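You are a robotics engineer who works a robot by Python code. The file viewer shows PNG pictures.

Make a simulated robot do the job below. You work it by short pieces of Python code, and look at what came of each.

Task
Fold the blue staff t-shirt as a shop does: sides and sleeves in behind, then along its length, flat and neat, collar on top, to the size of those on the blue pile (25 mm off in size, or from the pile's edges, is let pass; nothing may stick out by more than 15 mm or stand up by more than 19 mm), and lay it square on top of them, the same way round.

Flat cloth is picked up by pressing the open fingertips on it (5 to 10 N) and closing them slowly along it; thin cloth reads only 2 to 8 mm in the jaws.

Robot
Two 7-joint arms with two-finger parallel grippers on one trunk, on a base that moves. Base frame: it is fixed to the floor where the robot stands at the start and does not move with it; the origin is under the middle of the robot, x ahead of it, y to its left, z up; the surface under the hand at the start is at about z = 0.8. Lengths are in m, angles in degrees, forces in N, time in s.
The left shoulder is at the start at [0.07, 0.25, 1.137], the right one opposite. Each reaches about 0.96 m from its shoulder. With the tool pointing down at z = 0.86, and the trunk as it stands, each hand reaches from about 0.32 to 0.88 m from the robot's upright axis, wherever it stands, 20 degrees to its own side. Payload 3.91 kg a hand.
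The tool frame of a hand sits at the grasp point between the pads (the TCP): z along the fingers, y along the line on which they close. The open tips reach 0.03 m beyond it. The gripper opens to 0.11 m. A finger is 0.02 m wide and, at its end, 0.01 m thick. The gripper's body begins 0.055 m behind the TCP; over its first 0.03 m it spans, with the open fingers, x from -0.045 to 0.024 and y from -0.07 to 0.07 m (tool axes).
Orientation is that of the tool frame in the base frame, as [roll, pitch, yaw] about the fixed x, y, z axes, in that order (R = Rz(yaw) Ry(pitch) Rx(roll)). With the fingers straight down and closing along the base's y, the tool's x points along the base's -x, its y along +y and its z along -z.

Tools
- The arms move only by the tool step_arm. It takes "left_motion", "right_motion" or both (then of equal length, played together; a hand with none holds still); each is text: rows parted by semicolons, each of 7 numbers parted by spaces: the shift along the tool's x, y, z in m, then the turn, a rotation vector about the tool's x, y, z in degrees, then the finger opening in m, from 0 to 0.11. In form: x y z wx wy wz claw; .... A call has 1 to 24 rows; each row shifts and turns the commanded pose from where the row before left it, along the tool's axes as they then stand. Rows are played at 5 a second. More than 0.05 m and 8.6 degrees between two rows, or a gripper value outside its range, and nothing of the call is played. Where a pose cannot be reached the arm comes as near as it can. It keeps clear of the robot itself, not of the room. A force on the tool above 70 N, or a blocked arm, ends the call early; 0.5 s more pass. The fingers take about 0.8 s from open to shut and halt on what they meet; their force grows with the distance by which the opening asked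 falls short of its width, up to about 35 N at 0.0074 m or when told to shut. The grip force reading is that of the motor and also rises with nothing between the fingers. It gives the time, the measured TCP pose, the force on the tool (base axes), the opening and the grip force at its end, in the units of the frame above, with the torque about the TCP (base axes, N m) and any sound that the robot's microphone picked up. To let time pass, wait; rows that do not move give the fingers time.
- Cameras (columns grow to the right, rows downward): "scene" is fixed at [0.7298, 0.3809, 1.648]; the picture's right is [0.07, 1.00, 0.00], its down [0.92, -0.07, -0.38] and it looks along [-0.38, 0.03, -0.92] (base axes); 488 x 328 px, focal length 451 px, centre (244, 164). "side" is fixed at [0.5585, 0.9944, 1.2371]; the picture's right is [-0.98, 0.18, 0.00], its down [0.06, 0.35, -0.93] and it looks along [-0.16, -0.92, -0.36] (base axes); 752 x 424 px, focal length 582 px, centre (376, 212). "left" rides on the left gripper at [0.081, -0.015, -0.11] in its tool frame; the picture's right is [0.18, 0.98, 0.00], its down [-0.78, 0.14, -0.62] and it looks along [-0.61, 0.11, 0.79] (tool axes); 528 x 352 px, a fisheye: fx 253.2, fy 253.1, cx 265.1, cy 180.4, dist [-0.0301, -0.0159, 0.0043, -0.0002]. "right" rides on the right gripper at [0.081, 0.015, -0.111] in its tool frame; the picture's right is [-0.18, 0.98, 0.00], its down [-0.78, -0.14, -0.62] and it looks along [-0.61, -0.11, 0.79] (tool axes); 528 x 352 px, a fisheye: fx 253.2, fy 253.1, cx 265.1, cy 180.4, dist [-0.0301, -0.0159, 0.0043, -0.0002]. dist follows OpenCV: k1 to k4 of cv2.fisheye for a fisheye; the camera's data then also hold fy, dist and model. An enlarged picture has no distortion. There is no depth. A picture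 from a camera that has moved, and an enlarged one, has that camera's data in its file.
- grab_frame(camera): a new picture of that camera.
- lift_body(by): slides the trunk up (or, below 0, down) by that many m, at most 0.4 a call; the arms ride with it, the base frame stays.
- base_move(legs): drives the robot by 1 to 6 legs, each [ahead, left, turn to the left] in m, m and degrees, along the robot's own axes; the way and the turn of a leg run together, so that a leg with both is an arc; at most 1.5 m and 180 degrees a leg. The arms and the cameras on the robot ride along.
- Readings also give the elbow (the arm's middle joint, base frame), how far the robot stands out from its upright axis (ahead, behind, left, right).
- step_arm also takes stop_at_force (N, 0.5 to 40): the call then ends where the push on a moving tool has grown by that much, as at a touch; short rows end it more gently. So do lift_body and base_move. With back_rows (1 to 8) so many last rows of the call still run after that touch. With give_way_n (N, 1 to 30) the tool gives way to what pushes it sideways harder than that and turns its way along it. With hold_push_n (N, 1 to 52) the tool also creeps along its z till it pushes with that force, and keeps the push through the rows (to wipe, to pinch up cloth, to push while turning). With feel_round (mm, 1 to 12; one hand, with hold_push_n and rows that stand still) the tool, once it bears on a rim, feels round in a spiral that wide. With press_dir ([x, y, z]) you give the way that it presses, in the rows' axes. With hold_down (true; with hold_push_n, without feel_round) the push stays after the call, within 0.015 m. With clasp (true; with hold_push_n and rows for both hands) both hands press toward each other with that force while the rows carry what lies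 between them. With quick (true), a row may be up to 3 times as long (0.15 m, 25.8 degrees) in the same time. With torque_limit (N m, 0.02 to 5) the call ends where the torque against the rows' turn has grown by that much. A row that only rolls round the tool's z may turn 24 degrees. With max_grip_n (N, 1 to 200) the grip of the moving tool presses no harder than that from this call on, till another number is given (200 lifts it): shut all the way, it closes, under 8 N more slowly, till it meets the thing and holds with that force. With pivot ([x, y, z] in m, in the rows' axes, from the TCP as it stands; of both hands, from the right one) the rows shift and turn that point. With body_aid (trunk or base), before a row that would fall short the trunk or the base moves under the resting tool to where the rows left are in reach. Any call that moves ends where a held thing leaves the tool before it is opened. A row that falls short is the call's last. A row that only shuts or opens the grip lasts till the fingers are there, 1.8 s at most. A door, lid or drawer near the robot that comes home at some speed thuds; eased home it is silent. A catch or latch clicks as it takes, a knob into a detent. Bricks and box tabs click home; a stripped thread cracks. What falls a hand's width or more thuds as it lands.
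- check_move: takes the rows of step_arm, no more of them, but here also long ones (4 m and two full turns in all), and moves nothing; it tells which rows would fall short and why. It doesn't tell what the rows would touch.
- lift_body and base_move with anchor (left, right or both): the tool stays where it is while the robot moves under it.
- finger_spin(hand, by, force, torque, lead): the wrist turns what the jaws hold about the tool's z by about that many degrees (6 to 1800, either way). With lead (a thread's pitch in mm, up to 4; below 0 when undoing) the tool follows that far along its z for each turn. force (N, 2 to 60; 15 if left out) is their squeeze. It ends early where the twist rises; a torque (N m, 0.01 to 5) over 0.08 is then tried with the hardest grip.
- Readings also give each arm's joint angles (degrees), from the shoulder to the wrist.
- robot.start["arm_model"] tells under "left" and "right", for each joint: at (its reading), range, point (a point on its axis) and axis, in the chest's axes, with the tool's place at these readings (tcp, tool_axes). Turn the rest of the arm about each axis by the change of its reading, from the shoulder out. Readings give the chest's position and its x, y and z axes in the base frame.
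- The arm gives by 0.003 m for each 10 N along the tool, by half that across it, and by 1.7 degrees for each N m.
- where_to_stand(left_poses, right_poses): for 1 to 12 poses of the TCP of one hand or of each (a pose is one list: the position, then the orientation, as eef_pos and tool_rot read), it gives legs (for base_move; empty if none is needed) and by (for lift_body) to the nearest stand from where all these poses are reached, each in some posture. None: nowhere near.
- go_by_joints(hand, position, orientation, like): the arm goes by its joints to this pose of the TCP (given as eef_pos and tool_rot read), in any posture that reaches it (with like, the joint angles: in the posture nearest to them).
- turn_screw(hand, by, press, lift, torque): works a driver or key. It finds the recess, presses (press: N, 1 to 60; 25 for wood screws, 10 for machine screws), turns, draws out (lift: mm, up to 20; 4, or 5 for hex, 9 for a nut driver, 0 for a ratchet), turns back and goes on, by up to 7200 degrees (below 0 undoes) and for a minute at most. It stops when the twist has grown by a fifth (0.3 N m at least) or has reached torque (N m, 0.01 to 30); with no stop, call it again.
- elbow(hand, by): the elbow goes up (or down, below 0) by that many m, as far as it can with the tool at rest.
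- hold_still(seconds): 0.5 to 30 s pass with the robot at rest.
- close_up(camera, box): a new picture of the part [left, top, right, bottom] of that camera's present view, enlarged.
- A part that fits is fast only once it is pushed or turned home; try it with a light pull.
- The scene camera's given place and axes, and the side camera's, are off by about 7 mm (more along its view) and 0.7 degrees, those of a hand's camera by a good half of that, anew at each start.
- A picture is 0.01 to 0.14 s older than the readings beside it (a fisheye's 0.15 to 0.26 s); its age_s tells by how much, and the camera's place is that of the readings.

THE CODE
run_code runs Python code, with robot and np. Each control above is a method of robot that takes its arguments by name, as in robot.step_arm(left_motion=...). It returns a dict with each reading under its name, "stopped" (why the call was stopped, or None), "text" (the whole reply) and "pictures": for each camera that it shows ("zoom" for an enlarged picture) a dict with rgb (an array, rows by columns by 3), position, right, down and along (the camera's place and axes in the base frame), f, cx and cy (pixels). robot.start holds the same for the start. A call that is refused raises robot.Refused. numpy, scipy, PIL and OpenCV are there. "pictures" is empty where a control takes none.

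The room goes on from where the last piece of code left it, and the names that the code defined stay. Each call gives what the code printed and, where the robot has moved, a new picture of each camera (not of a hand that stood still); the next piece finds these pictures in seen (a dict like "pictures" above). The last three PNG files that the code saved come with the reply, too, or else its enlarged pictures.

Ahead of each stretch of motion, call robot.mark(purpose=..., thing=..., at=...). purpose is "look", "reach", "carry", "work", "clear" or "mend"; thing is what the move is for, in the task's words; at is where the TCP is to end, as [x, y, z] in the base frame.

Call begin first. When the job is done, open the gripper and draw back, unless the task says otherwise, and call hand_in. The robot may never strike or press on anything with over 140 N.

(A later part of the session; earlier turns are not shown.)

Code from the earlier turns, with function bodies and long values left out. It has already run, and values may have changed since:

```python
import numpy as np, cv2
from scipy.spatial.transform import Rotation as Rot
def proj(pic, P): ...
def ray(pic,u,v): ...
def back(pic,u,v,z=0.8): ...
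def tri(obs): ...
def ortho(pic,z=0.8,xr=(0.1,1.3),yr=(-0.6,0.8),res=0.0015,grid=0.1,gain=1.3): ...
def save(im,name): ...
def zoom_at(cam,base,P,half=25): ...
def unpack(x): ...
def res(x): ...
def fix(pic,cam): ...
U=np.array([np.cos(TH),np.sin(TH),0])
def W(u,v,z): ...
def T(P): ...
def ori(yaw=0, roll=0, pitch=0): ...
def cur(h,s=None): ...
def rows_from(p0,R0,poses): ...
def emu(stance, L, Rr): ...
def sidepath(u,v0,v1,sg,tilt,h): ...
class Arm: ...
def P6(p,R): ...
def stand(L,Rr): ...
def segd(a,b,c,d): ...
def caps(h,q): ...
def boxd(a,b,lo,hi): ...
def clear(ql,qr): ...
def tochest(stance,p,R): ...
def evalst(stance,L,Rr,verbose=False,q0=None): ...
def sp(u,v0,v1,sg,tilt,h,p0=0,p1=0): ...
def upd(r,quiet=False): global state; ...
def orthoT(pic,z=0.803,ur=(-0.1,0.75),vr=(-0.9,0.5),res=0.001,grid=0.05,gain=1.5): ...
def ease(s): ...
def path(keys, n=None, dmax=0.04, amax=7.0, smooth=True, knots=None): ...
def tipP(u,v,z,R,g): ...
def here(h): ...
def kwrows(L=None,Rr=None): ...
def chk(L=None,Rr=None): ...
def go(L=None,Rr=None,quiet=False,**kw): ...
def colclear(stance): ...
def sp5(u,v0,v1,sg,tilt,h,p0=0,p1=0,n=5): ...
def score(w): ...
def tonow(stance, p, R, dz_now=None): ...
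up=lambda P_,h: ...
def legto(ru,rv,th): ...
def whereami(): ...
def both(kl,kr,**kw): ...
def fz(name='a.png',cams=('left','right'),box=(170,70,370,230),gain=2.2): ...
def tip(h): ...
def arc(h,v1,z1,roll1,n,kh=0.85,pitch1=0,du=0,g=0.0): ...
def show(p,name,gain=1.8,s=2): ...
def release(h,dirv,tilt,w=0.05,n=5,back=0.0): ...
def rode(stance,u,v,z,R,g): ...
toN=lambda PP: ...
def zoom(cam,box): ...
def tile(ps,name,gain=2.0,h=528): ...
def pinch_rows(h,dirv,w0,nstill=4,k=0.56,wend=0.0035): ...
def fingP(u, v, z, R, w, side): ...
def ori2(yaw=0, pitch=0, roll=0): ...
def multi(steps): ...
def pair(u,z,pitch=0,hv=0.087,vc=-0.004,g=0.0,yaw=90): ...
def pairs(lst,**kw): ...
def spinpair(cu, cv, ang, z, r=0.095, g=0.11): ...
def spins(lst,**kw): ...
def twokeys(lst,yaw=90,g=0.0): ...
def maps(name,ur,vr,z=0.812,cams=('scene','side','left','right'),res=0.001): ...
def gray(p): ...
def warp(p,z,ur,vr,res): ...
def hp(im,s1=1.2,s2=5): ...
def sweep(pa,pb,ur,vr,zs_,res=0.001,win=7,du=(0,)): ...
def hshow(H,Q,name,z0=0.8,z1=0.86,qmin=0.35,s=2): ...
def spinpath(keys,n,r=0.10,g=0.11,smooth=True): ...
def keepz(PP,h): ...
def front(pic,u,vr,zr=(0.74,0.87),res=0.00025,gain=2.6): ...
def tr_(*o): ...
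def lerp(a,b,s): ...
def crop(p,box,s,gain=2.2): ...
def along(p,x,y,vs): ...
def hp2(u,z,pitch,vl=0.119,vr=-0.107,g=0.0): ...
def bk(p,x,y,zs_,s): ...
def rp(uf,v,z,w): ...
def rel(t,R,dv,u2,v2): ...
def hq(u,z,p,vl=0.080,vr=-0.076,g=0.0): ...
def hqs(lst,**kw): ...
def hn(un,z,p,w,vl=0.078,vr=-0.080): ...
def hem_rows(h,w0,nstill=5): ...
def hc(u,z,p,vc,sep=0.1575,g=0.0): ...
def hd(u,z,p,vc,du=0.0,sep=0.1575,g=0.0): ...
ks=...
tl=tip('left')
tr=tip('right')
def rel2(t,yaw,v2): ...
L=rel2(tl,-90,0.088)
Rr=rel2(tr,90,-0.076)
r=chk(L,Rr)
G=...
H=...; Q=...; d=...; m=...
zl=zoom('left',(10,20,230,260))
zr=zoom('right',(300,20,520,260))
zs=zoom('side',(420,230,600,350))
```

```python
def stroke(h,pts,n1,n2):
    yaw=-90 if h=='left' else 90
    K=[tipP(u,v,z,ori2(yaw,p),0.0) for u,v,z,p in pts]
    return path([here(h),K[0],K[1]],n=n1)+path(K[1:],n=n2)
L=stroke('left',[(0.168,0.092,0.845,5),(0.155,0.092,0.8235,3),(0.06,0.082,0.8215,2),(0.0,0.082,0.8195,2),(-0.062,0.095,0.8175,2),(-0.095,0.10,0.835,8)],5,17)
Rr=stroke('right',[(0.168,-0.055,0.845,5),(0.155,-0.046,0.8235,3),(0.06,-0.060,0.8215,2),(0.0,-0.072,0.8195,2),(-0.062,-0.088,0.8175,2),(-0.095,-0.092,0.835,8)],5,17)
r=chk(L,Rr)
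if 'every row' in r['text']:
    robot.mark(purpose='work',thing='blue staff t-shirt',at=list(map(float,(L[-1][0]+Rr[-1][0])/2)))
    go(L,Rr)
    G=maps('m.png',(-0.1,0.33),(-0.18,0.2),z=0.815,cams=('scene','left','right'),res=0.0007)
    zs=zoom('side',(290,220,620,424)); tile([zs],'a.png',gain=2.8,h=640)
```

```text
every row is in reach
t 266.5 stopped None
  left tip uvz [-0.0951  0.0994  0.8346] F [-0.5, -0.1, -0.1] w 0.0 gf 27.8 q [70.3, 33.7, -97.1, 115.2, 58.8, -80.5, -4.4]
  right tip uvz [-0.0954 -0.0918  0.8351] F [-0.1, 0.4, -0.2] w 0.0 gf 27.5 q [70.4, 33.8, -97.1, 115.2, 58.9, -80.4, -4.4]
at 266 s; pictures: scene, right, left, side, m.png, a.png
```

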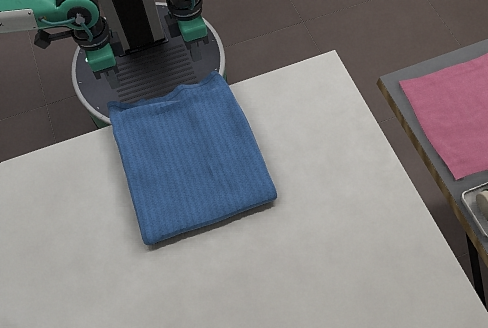

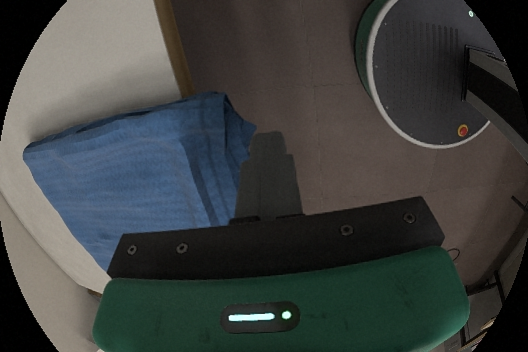

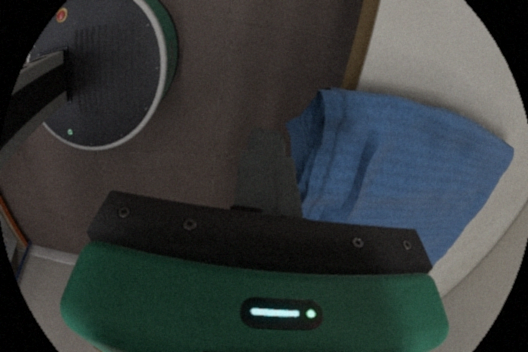

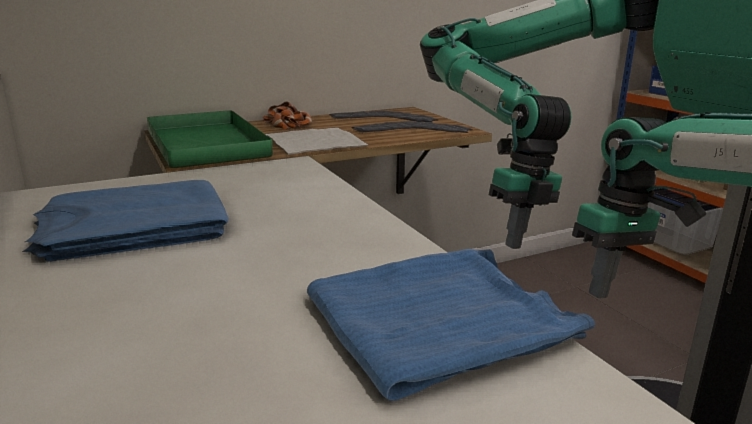

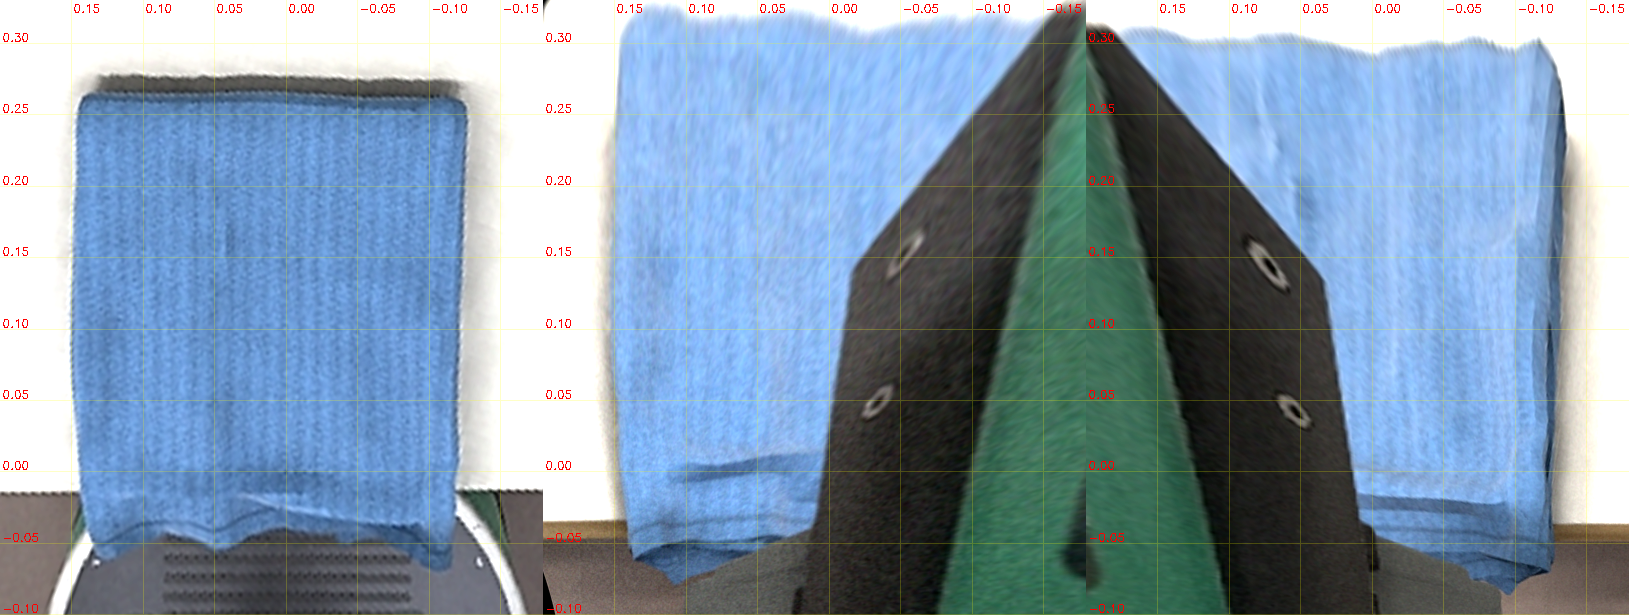

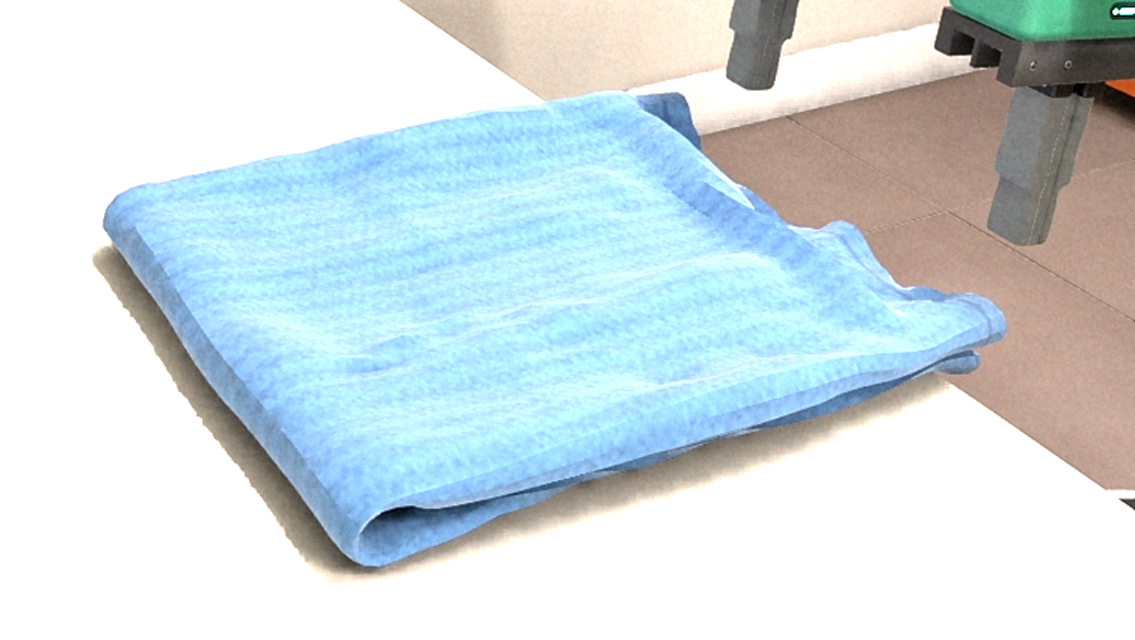

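```python
zl=zoom('left',(275,75,395,205)); zr=zoom('right',(150,75,270,205))
tile([zl,zr],'b.png',gain=3.0,h=792)
zs=zoom('side',(520,280,610,360)); zsf=fix(zs,'side')
zc=fix(zoom('scene',(95,55,245,135)),'scene')
tile([zs],'a.png',gain=2.8,h=636)
save(orthoT(zc,z=0.815,ur=(-0.1,0.06),vr=(-0.16,0.17),res=0.0003,grid=0.02,gain=2.0),'c.png')
```

```text
at 266 s; pictures: b.png, a.png, c.png
```

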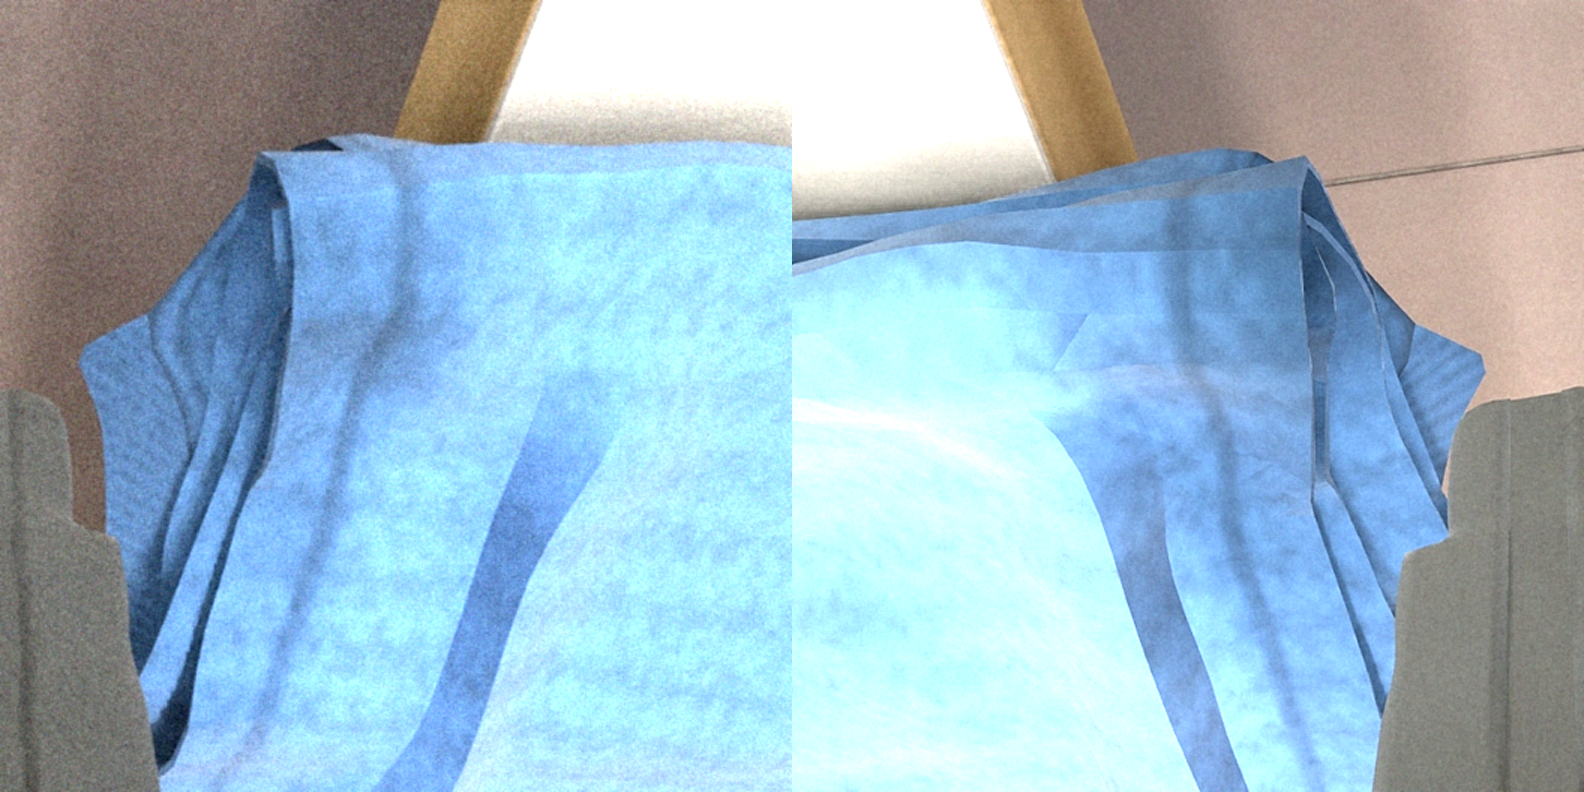

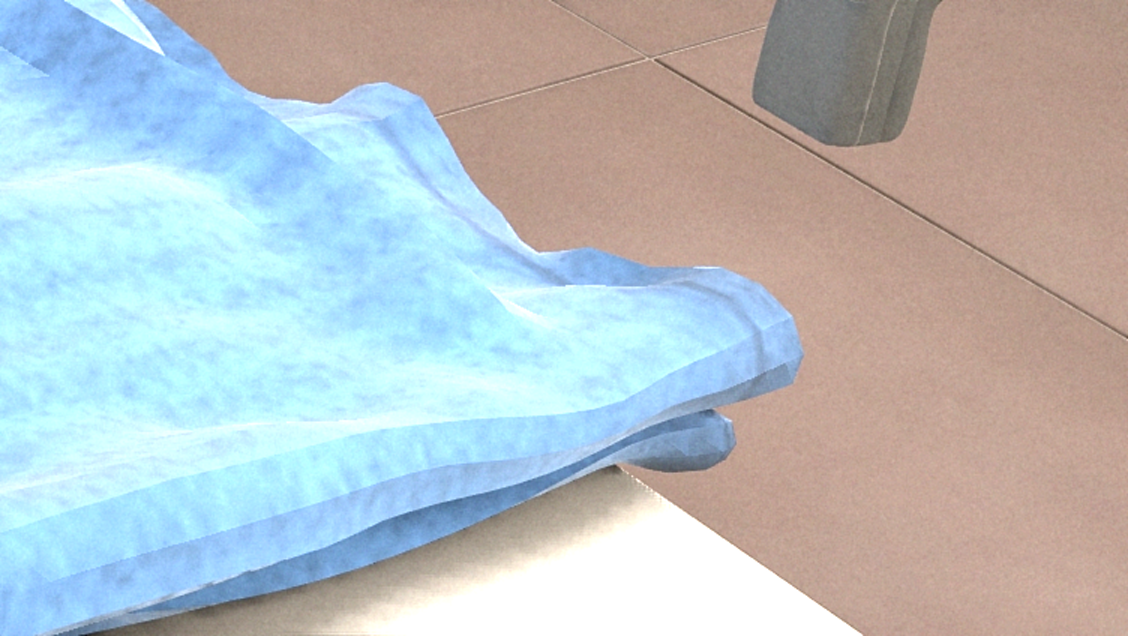

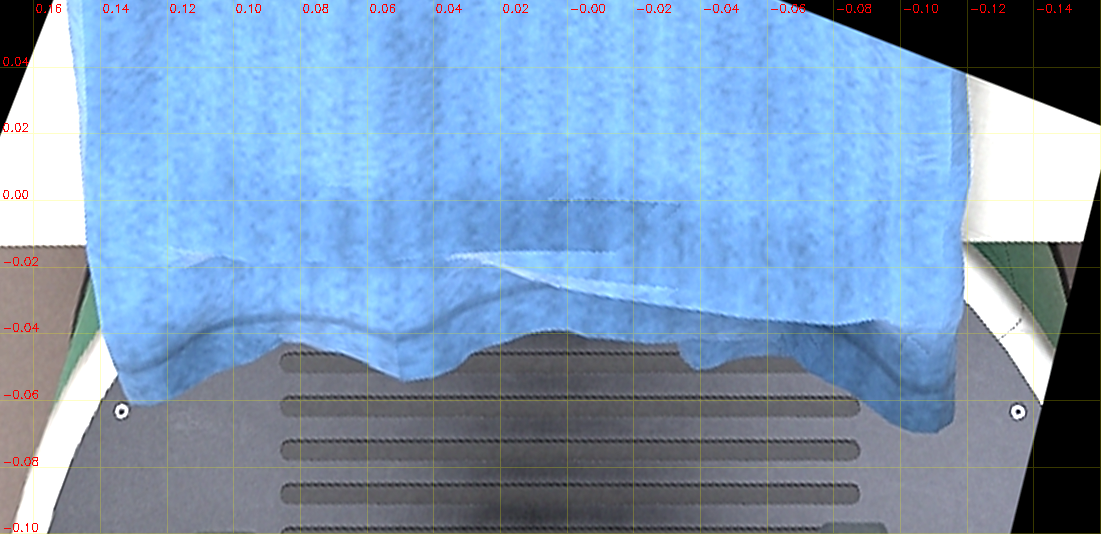

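```python
k=528/792
for nm,p,pts in (('Ltop',zl,[(543,2),(492,138)]),('Rtop',zr,[(193,2),(259,178)])):
    print(nm,[bk(p,x,y,(0.802,),k) for x,y in pts])
for nm,p,pts in (('Lbot',zl,[(442,2),(393,138)]),('Rbot',zr,[(288,2),(345,160)])):
    print(nm,[bk(p,x,y,(0.777,),k) for x,y in pts])
print('spikeL',bk(zl,80,355,(0.75,0.76,0.77,0.78),k)); print('spikeR',bk(zr,692,360,(0.75,0.76,0.77,0.78),k))
k2=424/636
print('hemL',tr_((zsf,795*k2,375*k2),(zl,258*k,156*k)))
print('shL',tr_((zsf,733*k2,445*k2),(zl,300*k,146*k)))
zc0=zc
def pz(P): return np.round(proj(zc0,P),1)
print('hemR',bk(zr,513,158,(0.80,0.81,0.82),k),'shR',bk(zr,475,157,(0.79,0.80,0.81),k))
print(robot.start['arm_model']['left']['range'])
```

```text
Ltop [[[-0.025, 0.157, 0.802]], [[-0.025, 0.14, 0.802]]]
Rtop [[[-0.029, -0.146, 0.802]], [[-0.029, -0.123, 0.802]]]
Lbot [[[-0.026, 0.151, 0.777]], [[-0.026, 0.131, 0.777]]]
Rbot [[[-0.029, -0.14, 0.777]], [[-0.029, -0.117, 0.777]]]
spikeL [[-0.058, 0.078, 0.75], [-0.061, 0.082, 0.76], [-0.064, 0.087, 0.77], [-0.067, 0.092, 0.78]]
spikeR [[-0.069, -0.065, 0.75], [-0.071, -0.07, 0.76], [-0.074, -0.075, 0.77], [-0.077, -0.079, 0.78]]
hemL (array([-0.059 ,  0.1331,  0.8087]), [[5.4, 4.1], [1.9, 8.4]])
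shL (array([-0.0483,  0.1319,  0.7969]), [[5.7, 4.5], [1.8, 8.4]])
hemR [[-0.064, -0.121, 0.8], [-0.068, -0.124, 0.81], [-0.072, -0.127, 0.82]] shR [[-0.055, -0.119, 0.79], [-0.059, -0.121, 0.8], [-0.063, -0.124, 0.81]]
[[-66.0, 170.0], [-23.0, 147.0], [-147.0, 147.0], [2.0, 144.0], [-164.0, 164.0], [-115.0, 115.0], [-172.0, 172.0]]
at 266 s; pictures: none, as the robot has not moved
```

```python
VL,VR=0.102,-0.091
def he(u,z,p,w,du=0.003): return tipP(u+du,VL,z,ori2(-90,p),w),tipP(u-du,VR,z,ori2(90,p),w)
ks=[he(-0.125,0.825,35,0.04),he(-0.128,0.80,70,0.085),he(-0.100,0.790,95,0.105)]
L,Rr=both([here('left')]+[k[0] for k in ks],[here('right')]+[k[1] for k in ks],amax=6.5)
print(len(L)); r=chk(L,Rr)
if 'every row' in r['text']:
    robot.mark(purpose='reach',thing='collar end of the blue staff t-shirt',at=list(map(float,W(-0.062,0.0055,0.805))))
    go(L,Rr)
    G={c:robot.grab_frame(camera=c)['pictures'][c] for c in('left','right')}
    zl=zoom('left',(150,40,380,230)); zr=zoom('right',(150,40,380,230))
    tile([zl,zr],'b.png',gain=2.8,h=792)
```

```text
18
every row is in reach
t 270.7 stopped None
  left tip uvz [-0.0971  0.1025  0.7903] F [-0.2, -0.1, 0.5] w 0.1058 gf 0.1 q [40.1, 27.5, -113.7, 100.2, -60.6, -100.1, 26.3]
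  right tip uvz [-0.1039 -0.0901  0.7904] F [-1.1, -0.3, -0.8] w 0.1061 gf 0.0 q [38.7, 27.5, -112.4, 100.8, -61.4, -99.8, 25.1]
at 271 s; pictures: scene, right, left, side, b.png
```

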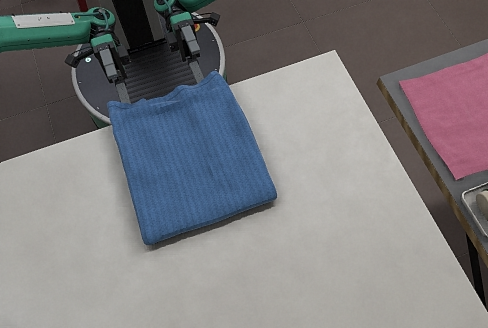

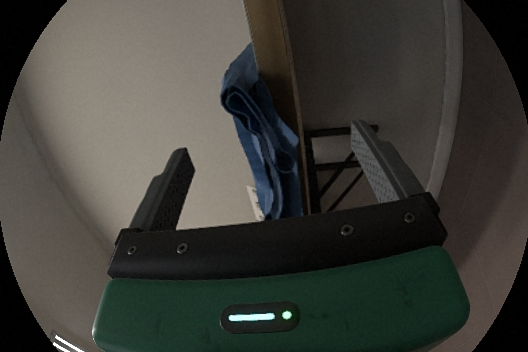

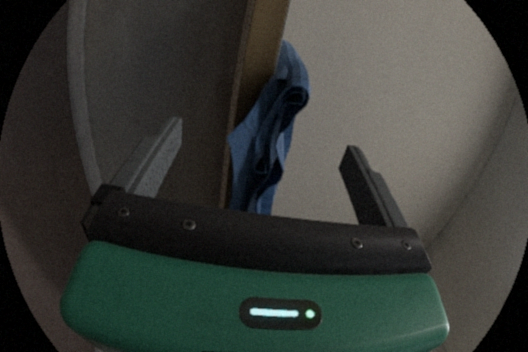

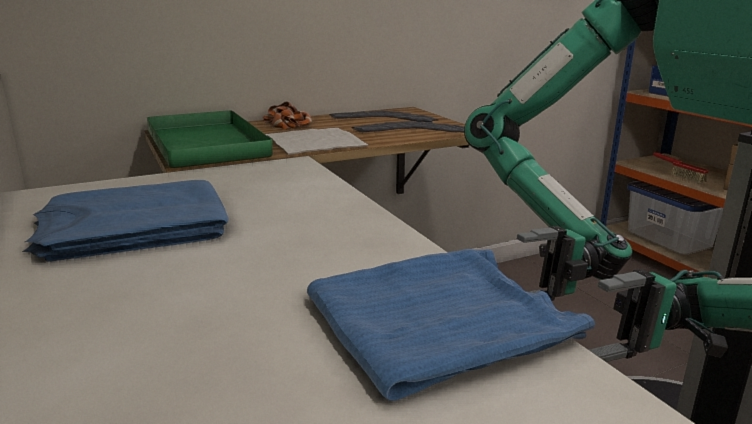

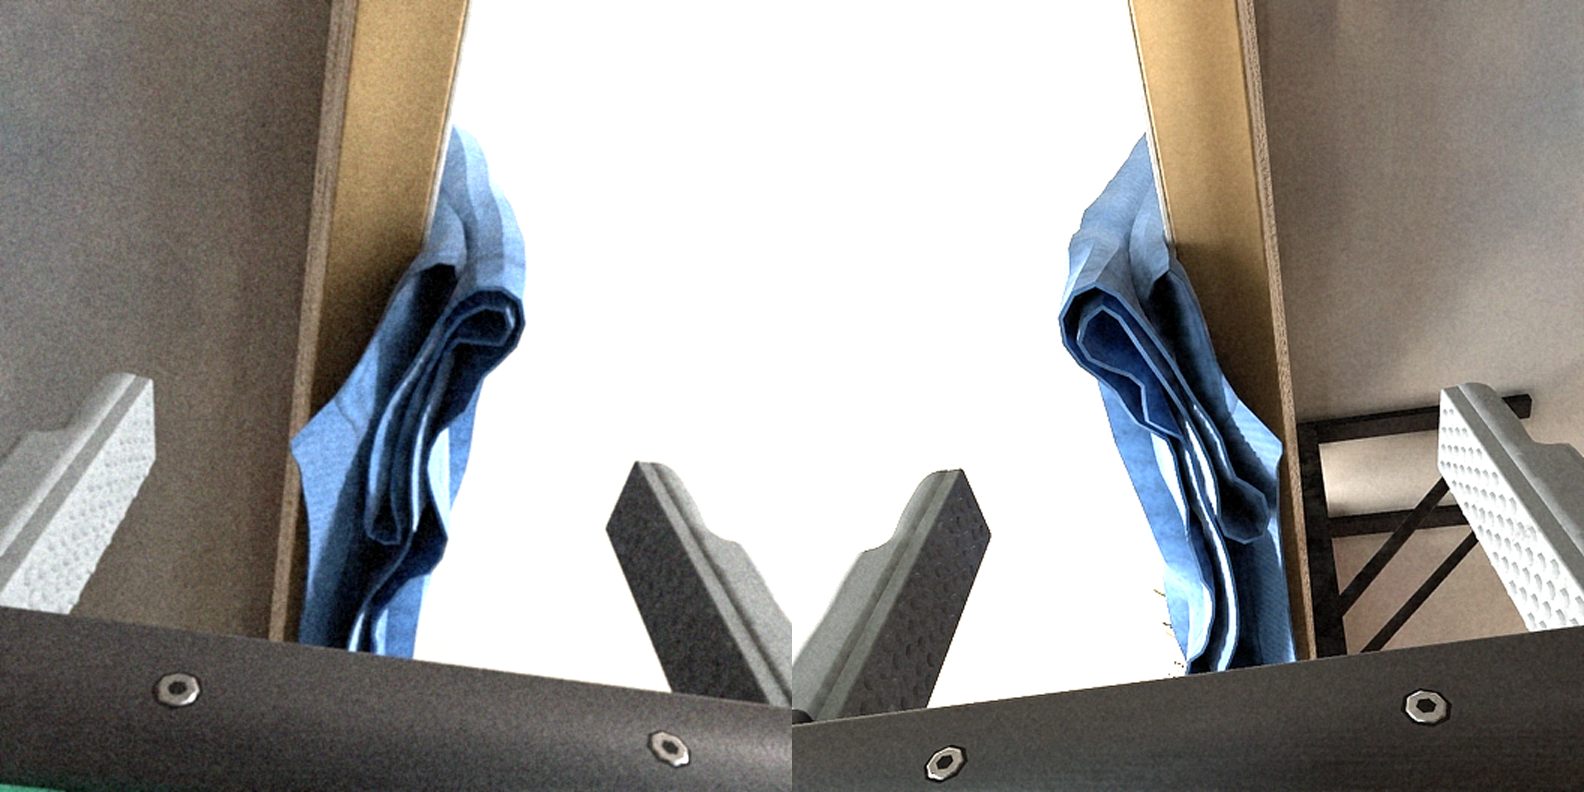

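```python
def bu(p,x,y,u,s=528/792):
    d=ray(p,x*s,y*s); P0=p['position']; t=(u-T(P0)[0])/(d@U); return np.round(T(P0+t*d),4)
print('L top',bu(zl,462,2,-0.025),bu(zl,424,235,-0.025),'bot',bu(zl,335,2,-0.025),bu(zl,275,620,-0.025))
print('R top',bu(zr,338,2,-0.029),bu(zr,378,235,-0.029),'bot',bu(zr,457,2,-0.029),bu(zr,520,640,-0.029))
print('L spike',bu(zl,290,442,-0.061),'R spike',bu(zr,490,447,-0.074))
save(np.vstack([front(zl,-0.055,(-0.01,0.17),zr=(0.735,0.85)),front(zr,-0.063,(-0.16,0.02),zr=(0.735,0.85))]),'c.png')
```

```text
L top [-0.025   0.1887  0.7974] [-0.025   0.1366  0.7987] bot [-0.025   0.1834  0.7677] [-0.025  -0.0173  0.7674]
R top [-0.029  -0.1765  0.7959] [-0.029  -0.1238  0.7965] bot [-0.029  -0.1714  0.7678] [-0.029   0.0427  0.7679]
L spike [-0.061   0.0857  0.7662] R spike [-0.074  -0.0763  0.7702]
Traceback (most recent call last):
  File "code109", line 6, in <module>
    save(np.vstack([front(zl,-0.055,(-0.01,0.17),zr=(0.735,0.85)),front(zr,-0.063,(-0.16,0.02),zr=(0.735,0.85))]),'c.png')
         ~~~~~~~~~^^^^^^^^^^^^^^^^^^^^^^^^^^^^^^^^^^^^^^^^^^^^^^^^^^^^^^^^^^^^^^^^^^^^^^^^^^^^^^^^^^^^^^^^^^^^^^^
ValueError: all the input array dimensions except for the concatenation axis must match exactly, but along dimension 1, the array at index 0 has size 721 and the array at index 1 has size 720
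at 271 s; pictures: none, as the robot has not moved
```

```python
save(np.hstack([front(zl,-0.055,(-0.01,0.17),zr=(0.735,0.85)),front(zr,-0.063,(-0.16,0.02),zr=(0.735,0.85))]),'c.png')
```

```text
at 271 s; pictures: c.png
```

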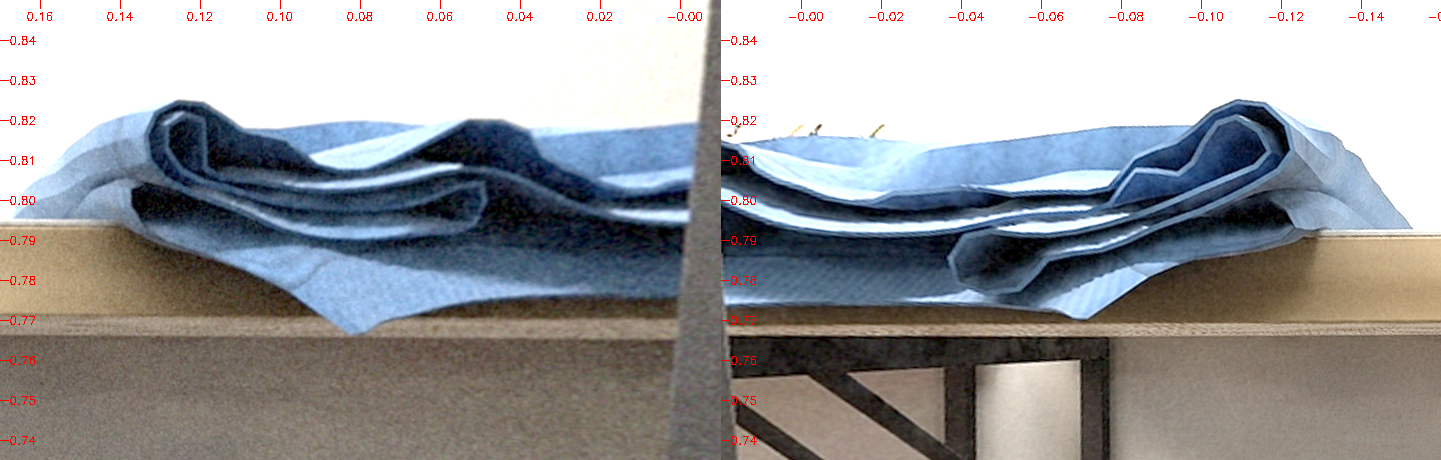

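```python
def hl_(u,z,p,w,du=0.0025,g=None):
    a=fingP(u+du,VL,z,ori2(-90,p),w,-1); b=fingP(u-du,VR,z,ori2(90,p),w,+1)
    return (a,b) if g is None else ((a[0],a[1],g),(b[0],b[1],g))
t=hl_(-0.0325,0.757,93,0.083); print(T(t[0][0]),T(t[1][0]))
ks=[hl_(-0.06,0.748,94,0.093),hl_(-0.0325,0.757,93,0.083)]
L,Rr=both([here('left')]+[k[0] for k in ks],[here('right')]+[k[1] for k in ks],dmax=0.018)
up=[hl_(-0.0325,z,92,w) for z,w in ((0.765,0.074),(0.773,0.065),(0.781,0.056),(0.789,0.046),(0.795,0.038),(0.799,0.032))]
r=chk(L+[k[0] for k in up],Rr+[k[1] for k in up])
if 'every row' in r['text']:
    robot.mark(purpose='reach',thing='collar end of the blue staff t-shirt',at=list(map(float,W(-0.062,0.0055,0.805))))
    go(L,Rr,quiet=True)
    go([k[0] for k in up],[k[1] for k in up],stop_at_force=7)
    zl=zoom('left',(190,50,350,210)); zr=zoom('right',(180,50,340,210))
    tile([zl,zr],'b.png',gain=3.0,h=792)
    zc=fix(zoom('scene',(95,55,245,135)),'scene')
    save(orthoT(zc,z=0.812,ur=(-0.1,0.06),vr=(-0.16,0.17),res=0.0003,grid=0.02,gain=2.0),'c.png')
```

```text
[-0.06213083  0.102       0.79687305] [-0.06713083 -0.091       0.79687305]
every row is in reach
t 273.7 stopped None
  left tip uvz [-0.0303  0.1026  0.8149] F [-1.0, -0.5, -0.1] w 0.0321 gf 0.1 q [45.5, 28.8, -109.1, 101.0, -52.5, -92.4, 25.2]
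  right tip uvz [-0.0359 -0.0912  0.8141] F [-0.8, -0.1, -0.9] w 0.0321 gf 0.0 q [44.2, 29.0, -108.1, 101.3, -53.9, -91.8, 24.7]
at 274 s; pictures: scene, right, left, side, b.png, c.png
```

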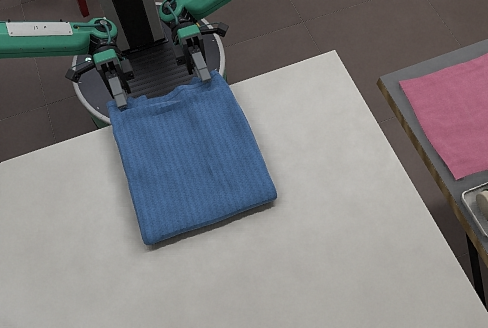

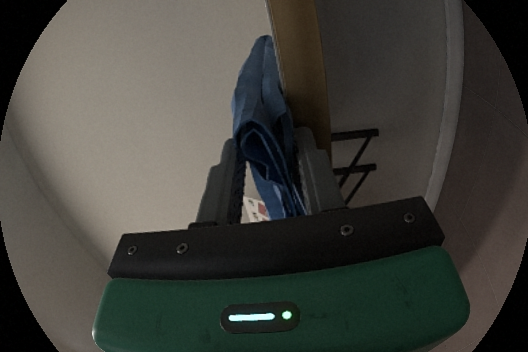

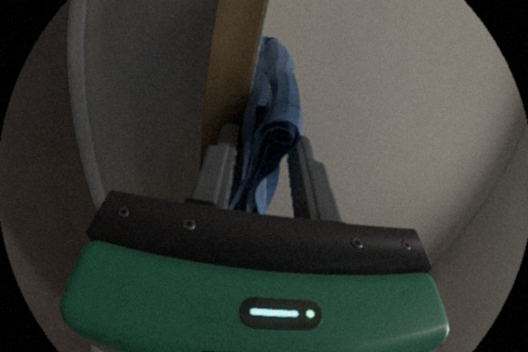

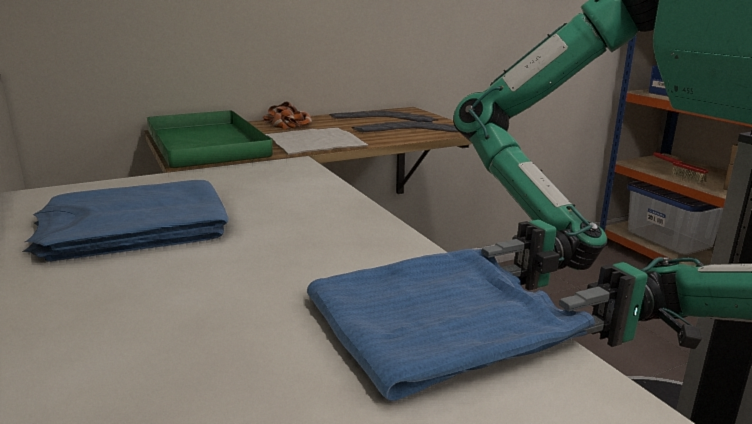

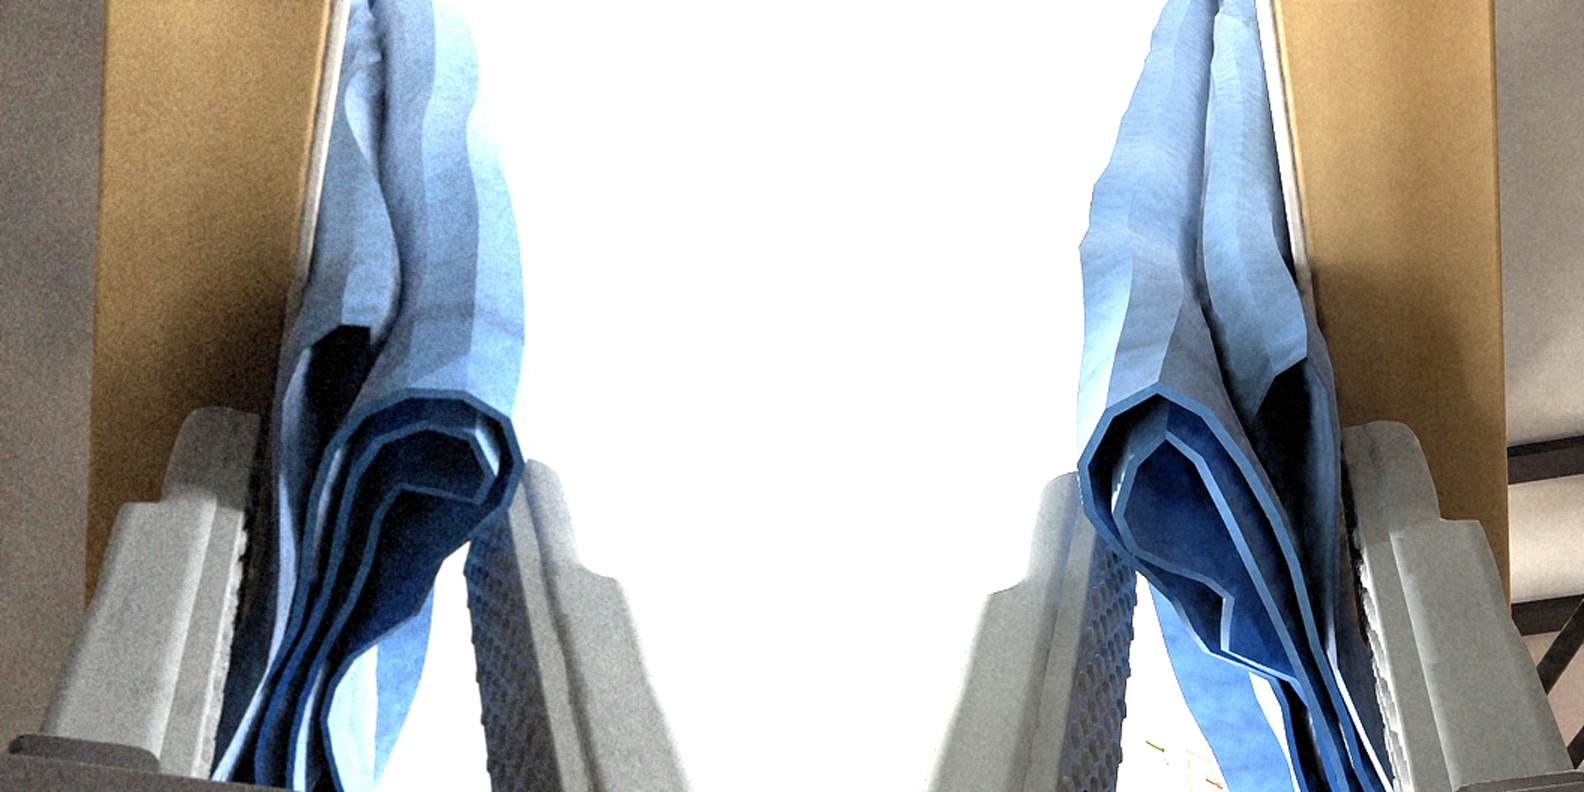

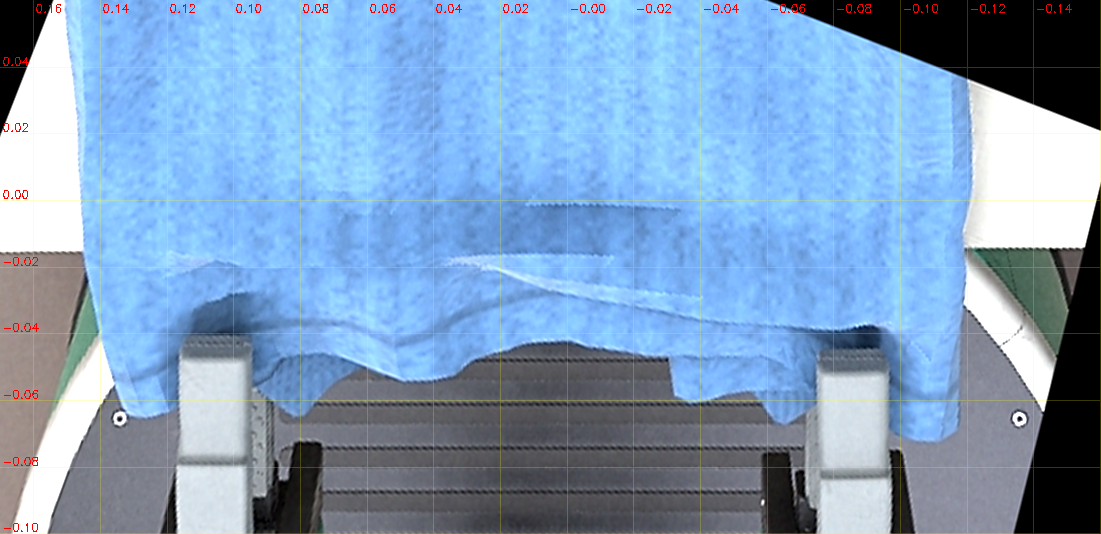

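```python
rows=[hl_(-0.0325,0.800,92,0.025),hl_(-0.0325,0.8005,92,0.018),hl_(-0.0325,0.801,92,0.009,g=0.0)]
rows+=[rows[-1]]*3
robot.mark(purpose='reach',thing='collar end of the blue staff t-shirt',at=list(map(float,W(-0.062,0.0055,0.805))))
go([k[0] for k in rows],[k[1] for k in rows])
zl=zoom('left',(190,50,350,210)); zr=zoom('right',(180,50,340,210))
tile([zl,zr],'b.png',gain=3.0,h=792)
for dz in (0.10,0.16):
    B=(-0.578,0.0075,-0.2,dz)
    l=[he(-0.01,0.90,75,0),he(0.08,1.02,45,0),he(0.19,1.12,20,0),he(0.22,1.17,10,0)]
    print(dz,multi([(B,[k[0] for k in l],[k[1] for k in l])]))
```

```text
t 275.0 stopped None
  left tip uvz [-0.0303  0.1014  0.8054] F [-0.5, 0.0, 0.8] w 0.0062 gf 29.6 q [44.7, 28.2, -109.1, 99.2, -53.2, -92.2, 26.1]
  right tip uvz [-0.0349 -0.0906  0.806 ] F [-0.7, -0.3, -0.7] w 0.0065 gf 28.6 q [43.4, 28.3, -108.0, 99.5, -54.3, -91.9, 25.4]
0.1 every row is in reach
0.16 every row is in reach
at 275 s; pictures: scene, right, left, side, b.png
```

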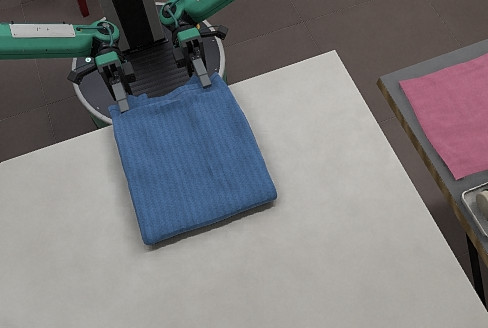

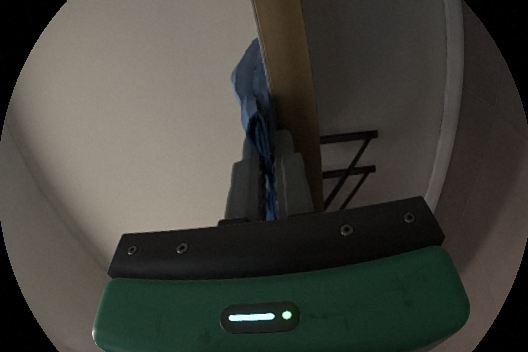

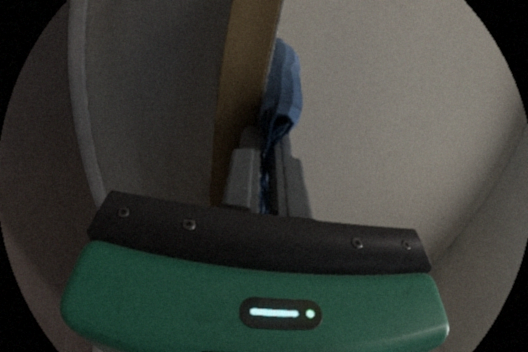

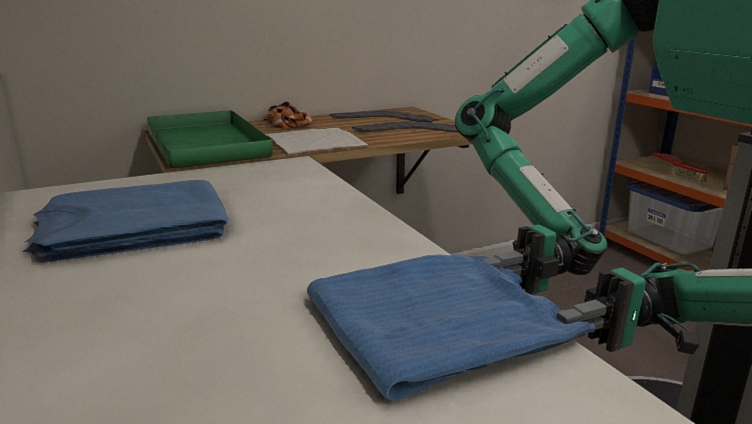

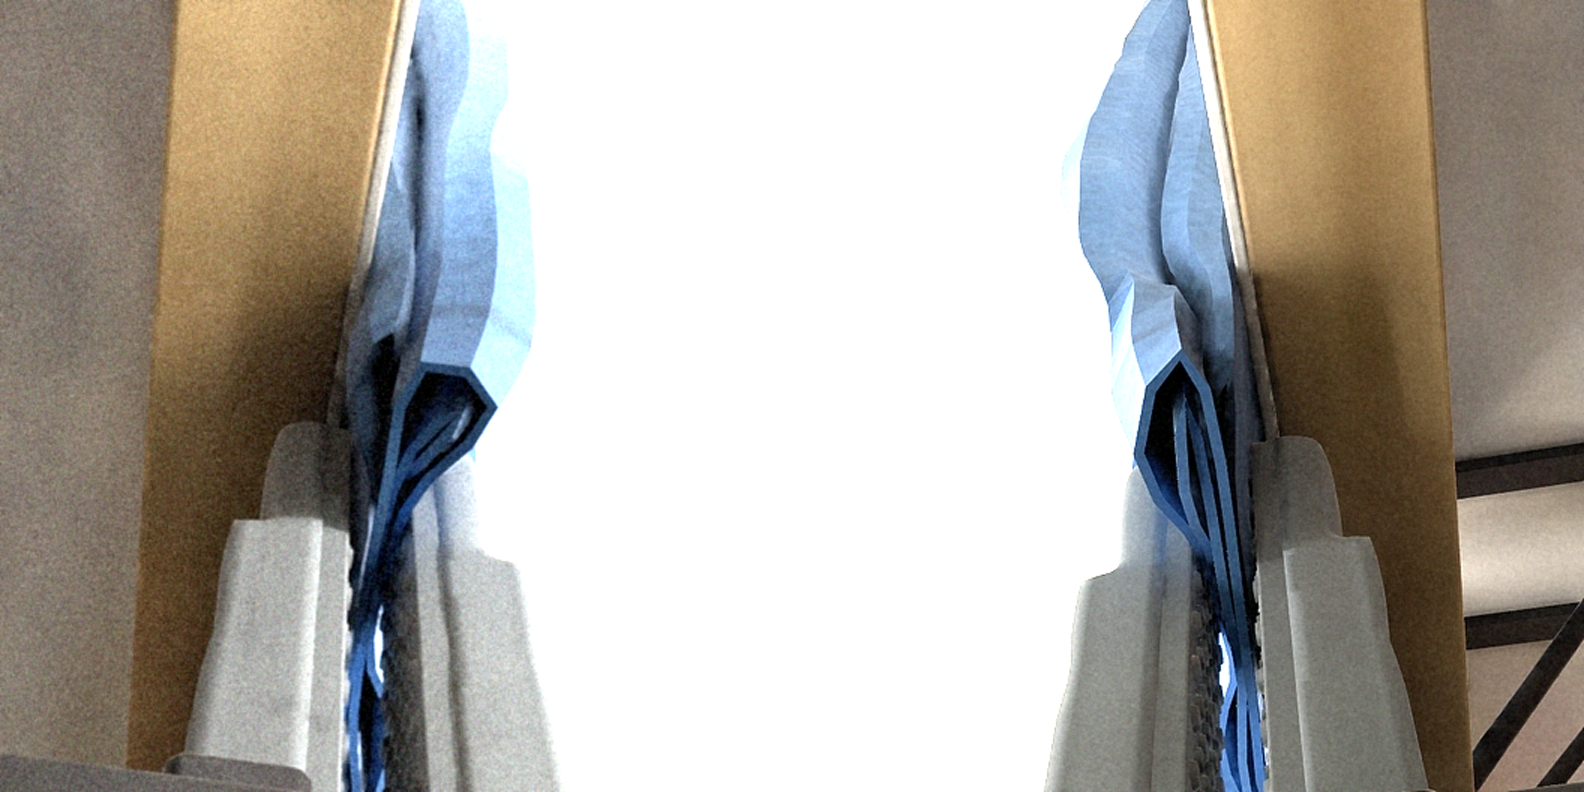

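```python
SEP=0.193
def hp_(u,z,p,vc,rot=-2.3,g=0.0,roll=0.0,dzr=0.0):
    # pair of tips about (u,vc), line turned by rot
    a=np.radians(rot); n=np.array([-np.sin(a),np.cos(a)])*SEP/2
    Rz=Rot.from_euler('z',rot,degrees=True)
    return tipP(u+n[0],vc+n[1],z+dzr/2,Rz*ori2(-90,p),g),tipP(u-n[0],vc-n[1],z-dzr/2,Rz*ori2(90,p),g)
def vc_(u): return -0.559-0.04*(u-0.304)
def two(l): return [k[0] for k in l],[k[1] for k in l]
for dz in (0.10,0.16):
  for pt in (20,10):
    B=(-0.578,0.0075,-0.2,0.10); B2=(-0.578,0.0075,-0.2,dz); C_=(-0.15,-0.545,-2.3,dz)
    l=[he(-0.035,0.87,76,0),he(-0.04,0.96,50,0),he(-0.045,1.05,30,0),he(-0.045,1.165-(dz-0.1),pt,0)]
    l2=[hp_(u,z,p,vc_(u)) for u,z,p in ((0.37,1.165,pt),(0.33,1.12,pt),(0.40,1.05,10),(0.50,0.95,3),(0.592,0.855,0),(0.62,0.85,5),(0.68,0.85,20))]
    print(dz,pt,multi([(B,*two(l)),(C_,*two(l2))]))
```

```text
0.1 20 every row is in reach
0.1 10 every row is in reach
0.16 20 every row is in reach
0.16 10 every row is in reach
at 275 s; pictures: scene, side
```

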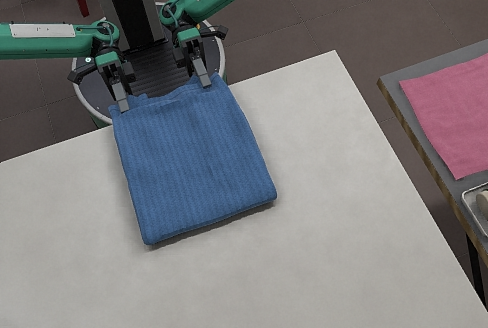

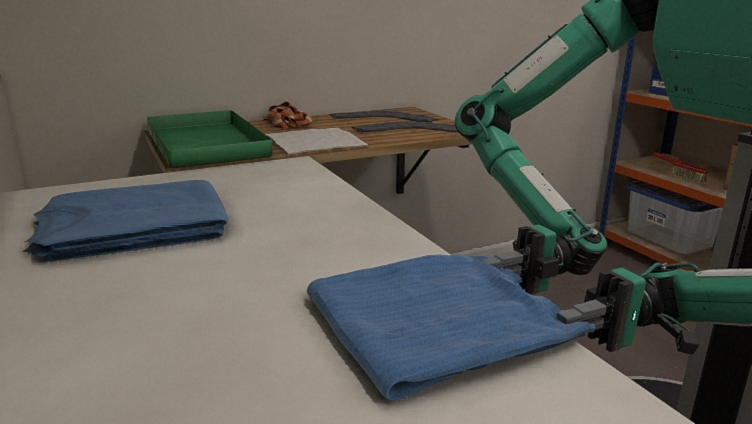

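```python
VL,VR=0.1022,-0.0912
l=[he(-0.036,0.86,78,0,0.0025),he(-0.04,0.955,50,0,0.002),he(-0.04,1.05,27,0,0.002),he(-0.036,1.11,15,0,0.002),he(-0.034,1.17,10,0,0.002)]
L,Rr=both([here('left')]+[k[0] for k in l],[here('right')]+[k[1] for k in l],n=24)
r=chk(L,Rr)
if 'every row' in r['text']:
    robot.mark(purpose='carry',thing='blue staff t-shirt',at=list(map(float,W(0.592,-0.57,0.885))))
    go(L,Rr)
    zs=zoom('side',(420,10,752,400)); zc=zoom('scene',(40,0,280,160))
    tile([zs,zc],'a.png',gain=2.8,h=560)
```

```text
Traceback (most recent call last):
  File "code114", line 3, in <module>
    L,Rr=both([here('left')]+[k[0] for k in l],[here('right')]+[k[1] for k in l],n=24)
         ~~~~^^^^^^^^^^^^^^^^^^^^^^^^^^^^^^^^^^^^^^^^^^^^^^^^^^^^^^^^^^^^^^^^^^^^^^^^^
  File "code25", line 4, in both
    return path(kl,n=n,**kw),path(kr,n=n,**kw)
           ~~~~^^^^^^^^^^^^^
TypeError: path() got multiple values for keyword argument 'n'
at 275 s; pictures: none, as the robot has not moved
```

```python
L=path([here('left')]+[k[0] for k in l],n=24); Rr=path([here('right')]+[k[1] for k in l],n=24)
r=chk(L,Rr)
if 'every row' in r['text']:
    robot.mark(purpose='carry',thing='blue staff t-shirt',at=list(map(float,W(0.592,-0.57,0.885))))
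    go(L,Rr)
    zs=zoom('side',(420,10,752,400)); zc=zoom('scene',(40,0,280,160))
    tile([zs,zc],'a.png',gain=2.8,h=560)
```

```text
every row is in reach
t 280.3 stopped None
  left tip uvz [-0.0321  0.1017  1.1701] F [-0.2, 0.1, -0.2] w 0.0062 gf 29.7 q [98.9, 32.0, -77.4, 108.6, 92.8, -101.7, -13.4]
  right tip uvz [-0.0356 -0.0894  1.1702] F [0.0, 0.4, -0.9] w 0.0065 gf 28.1 q [99.9, 31.7, -78.5, 109.0, 93.3, -101.0, -12.4]
at 280 s; pictures: scene, right, left, side, a.png
```

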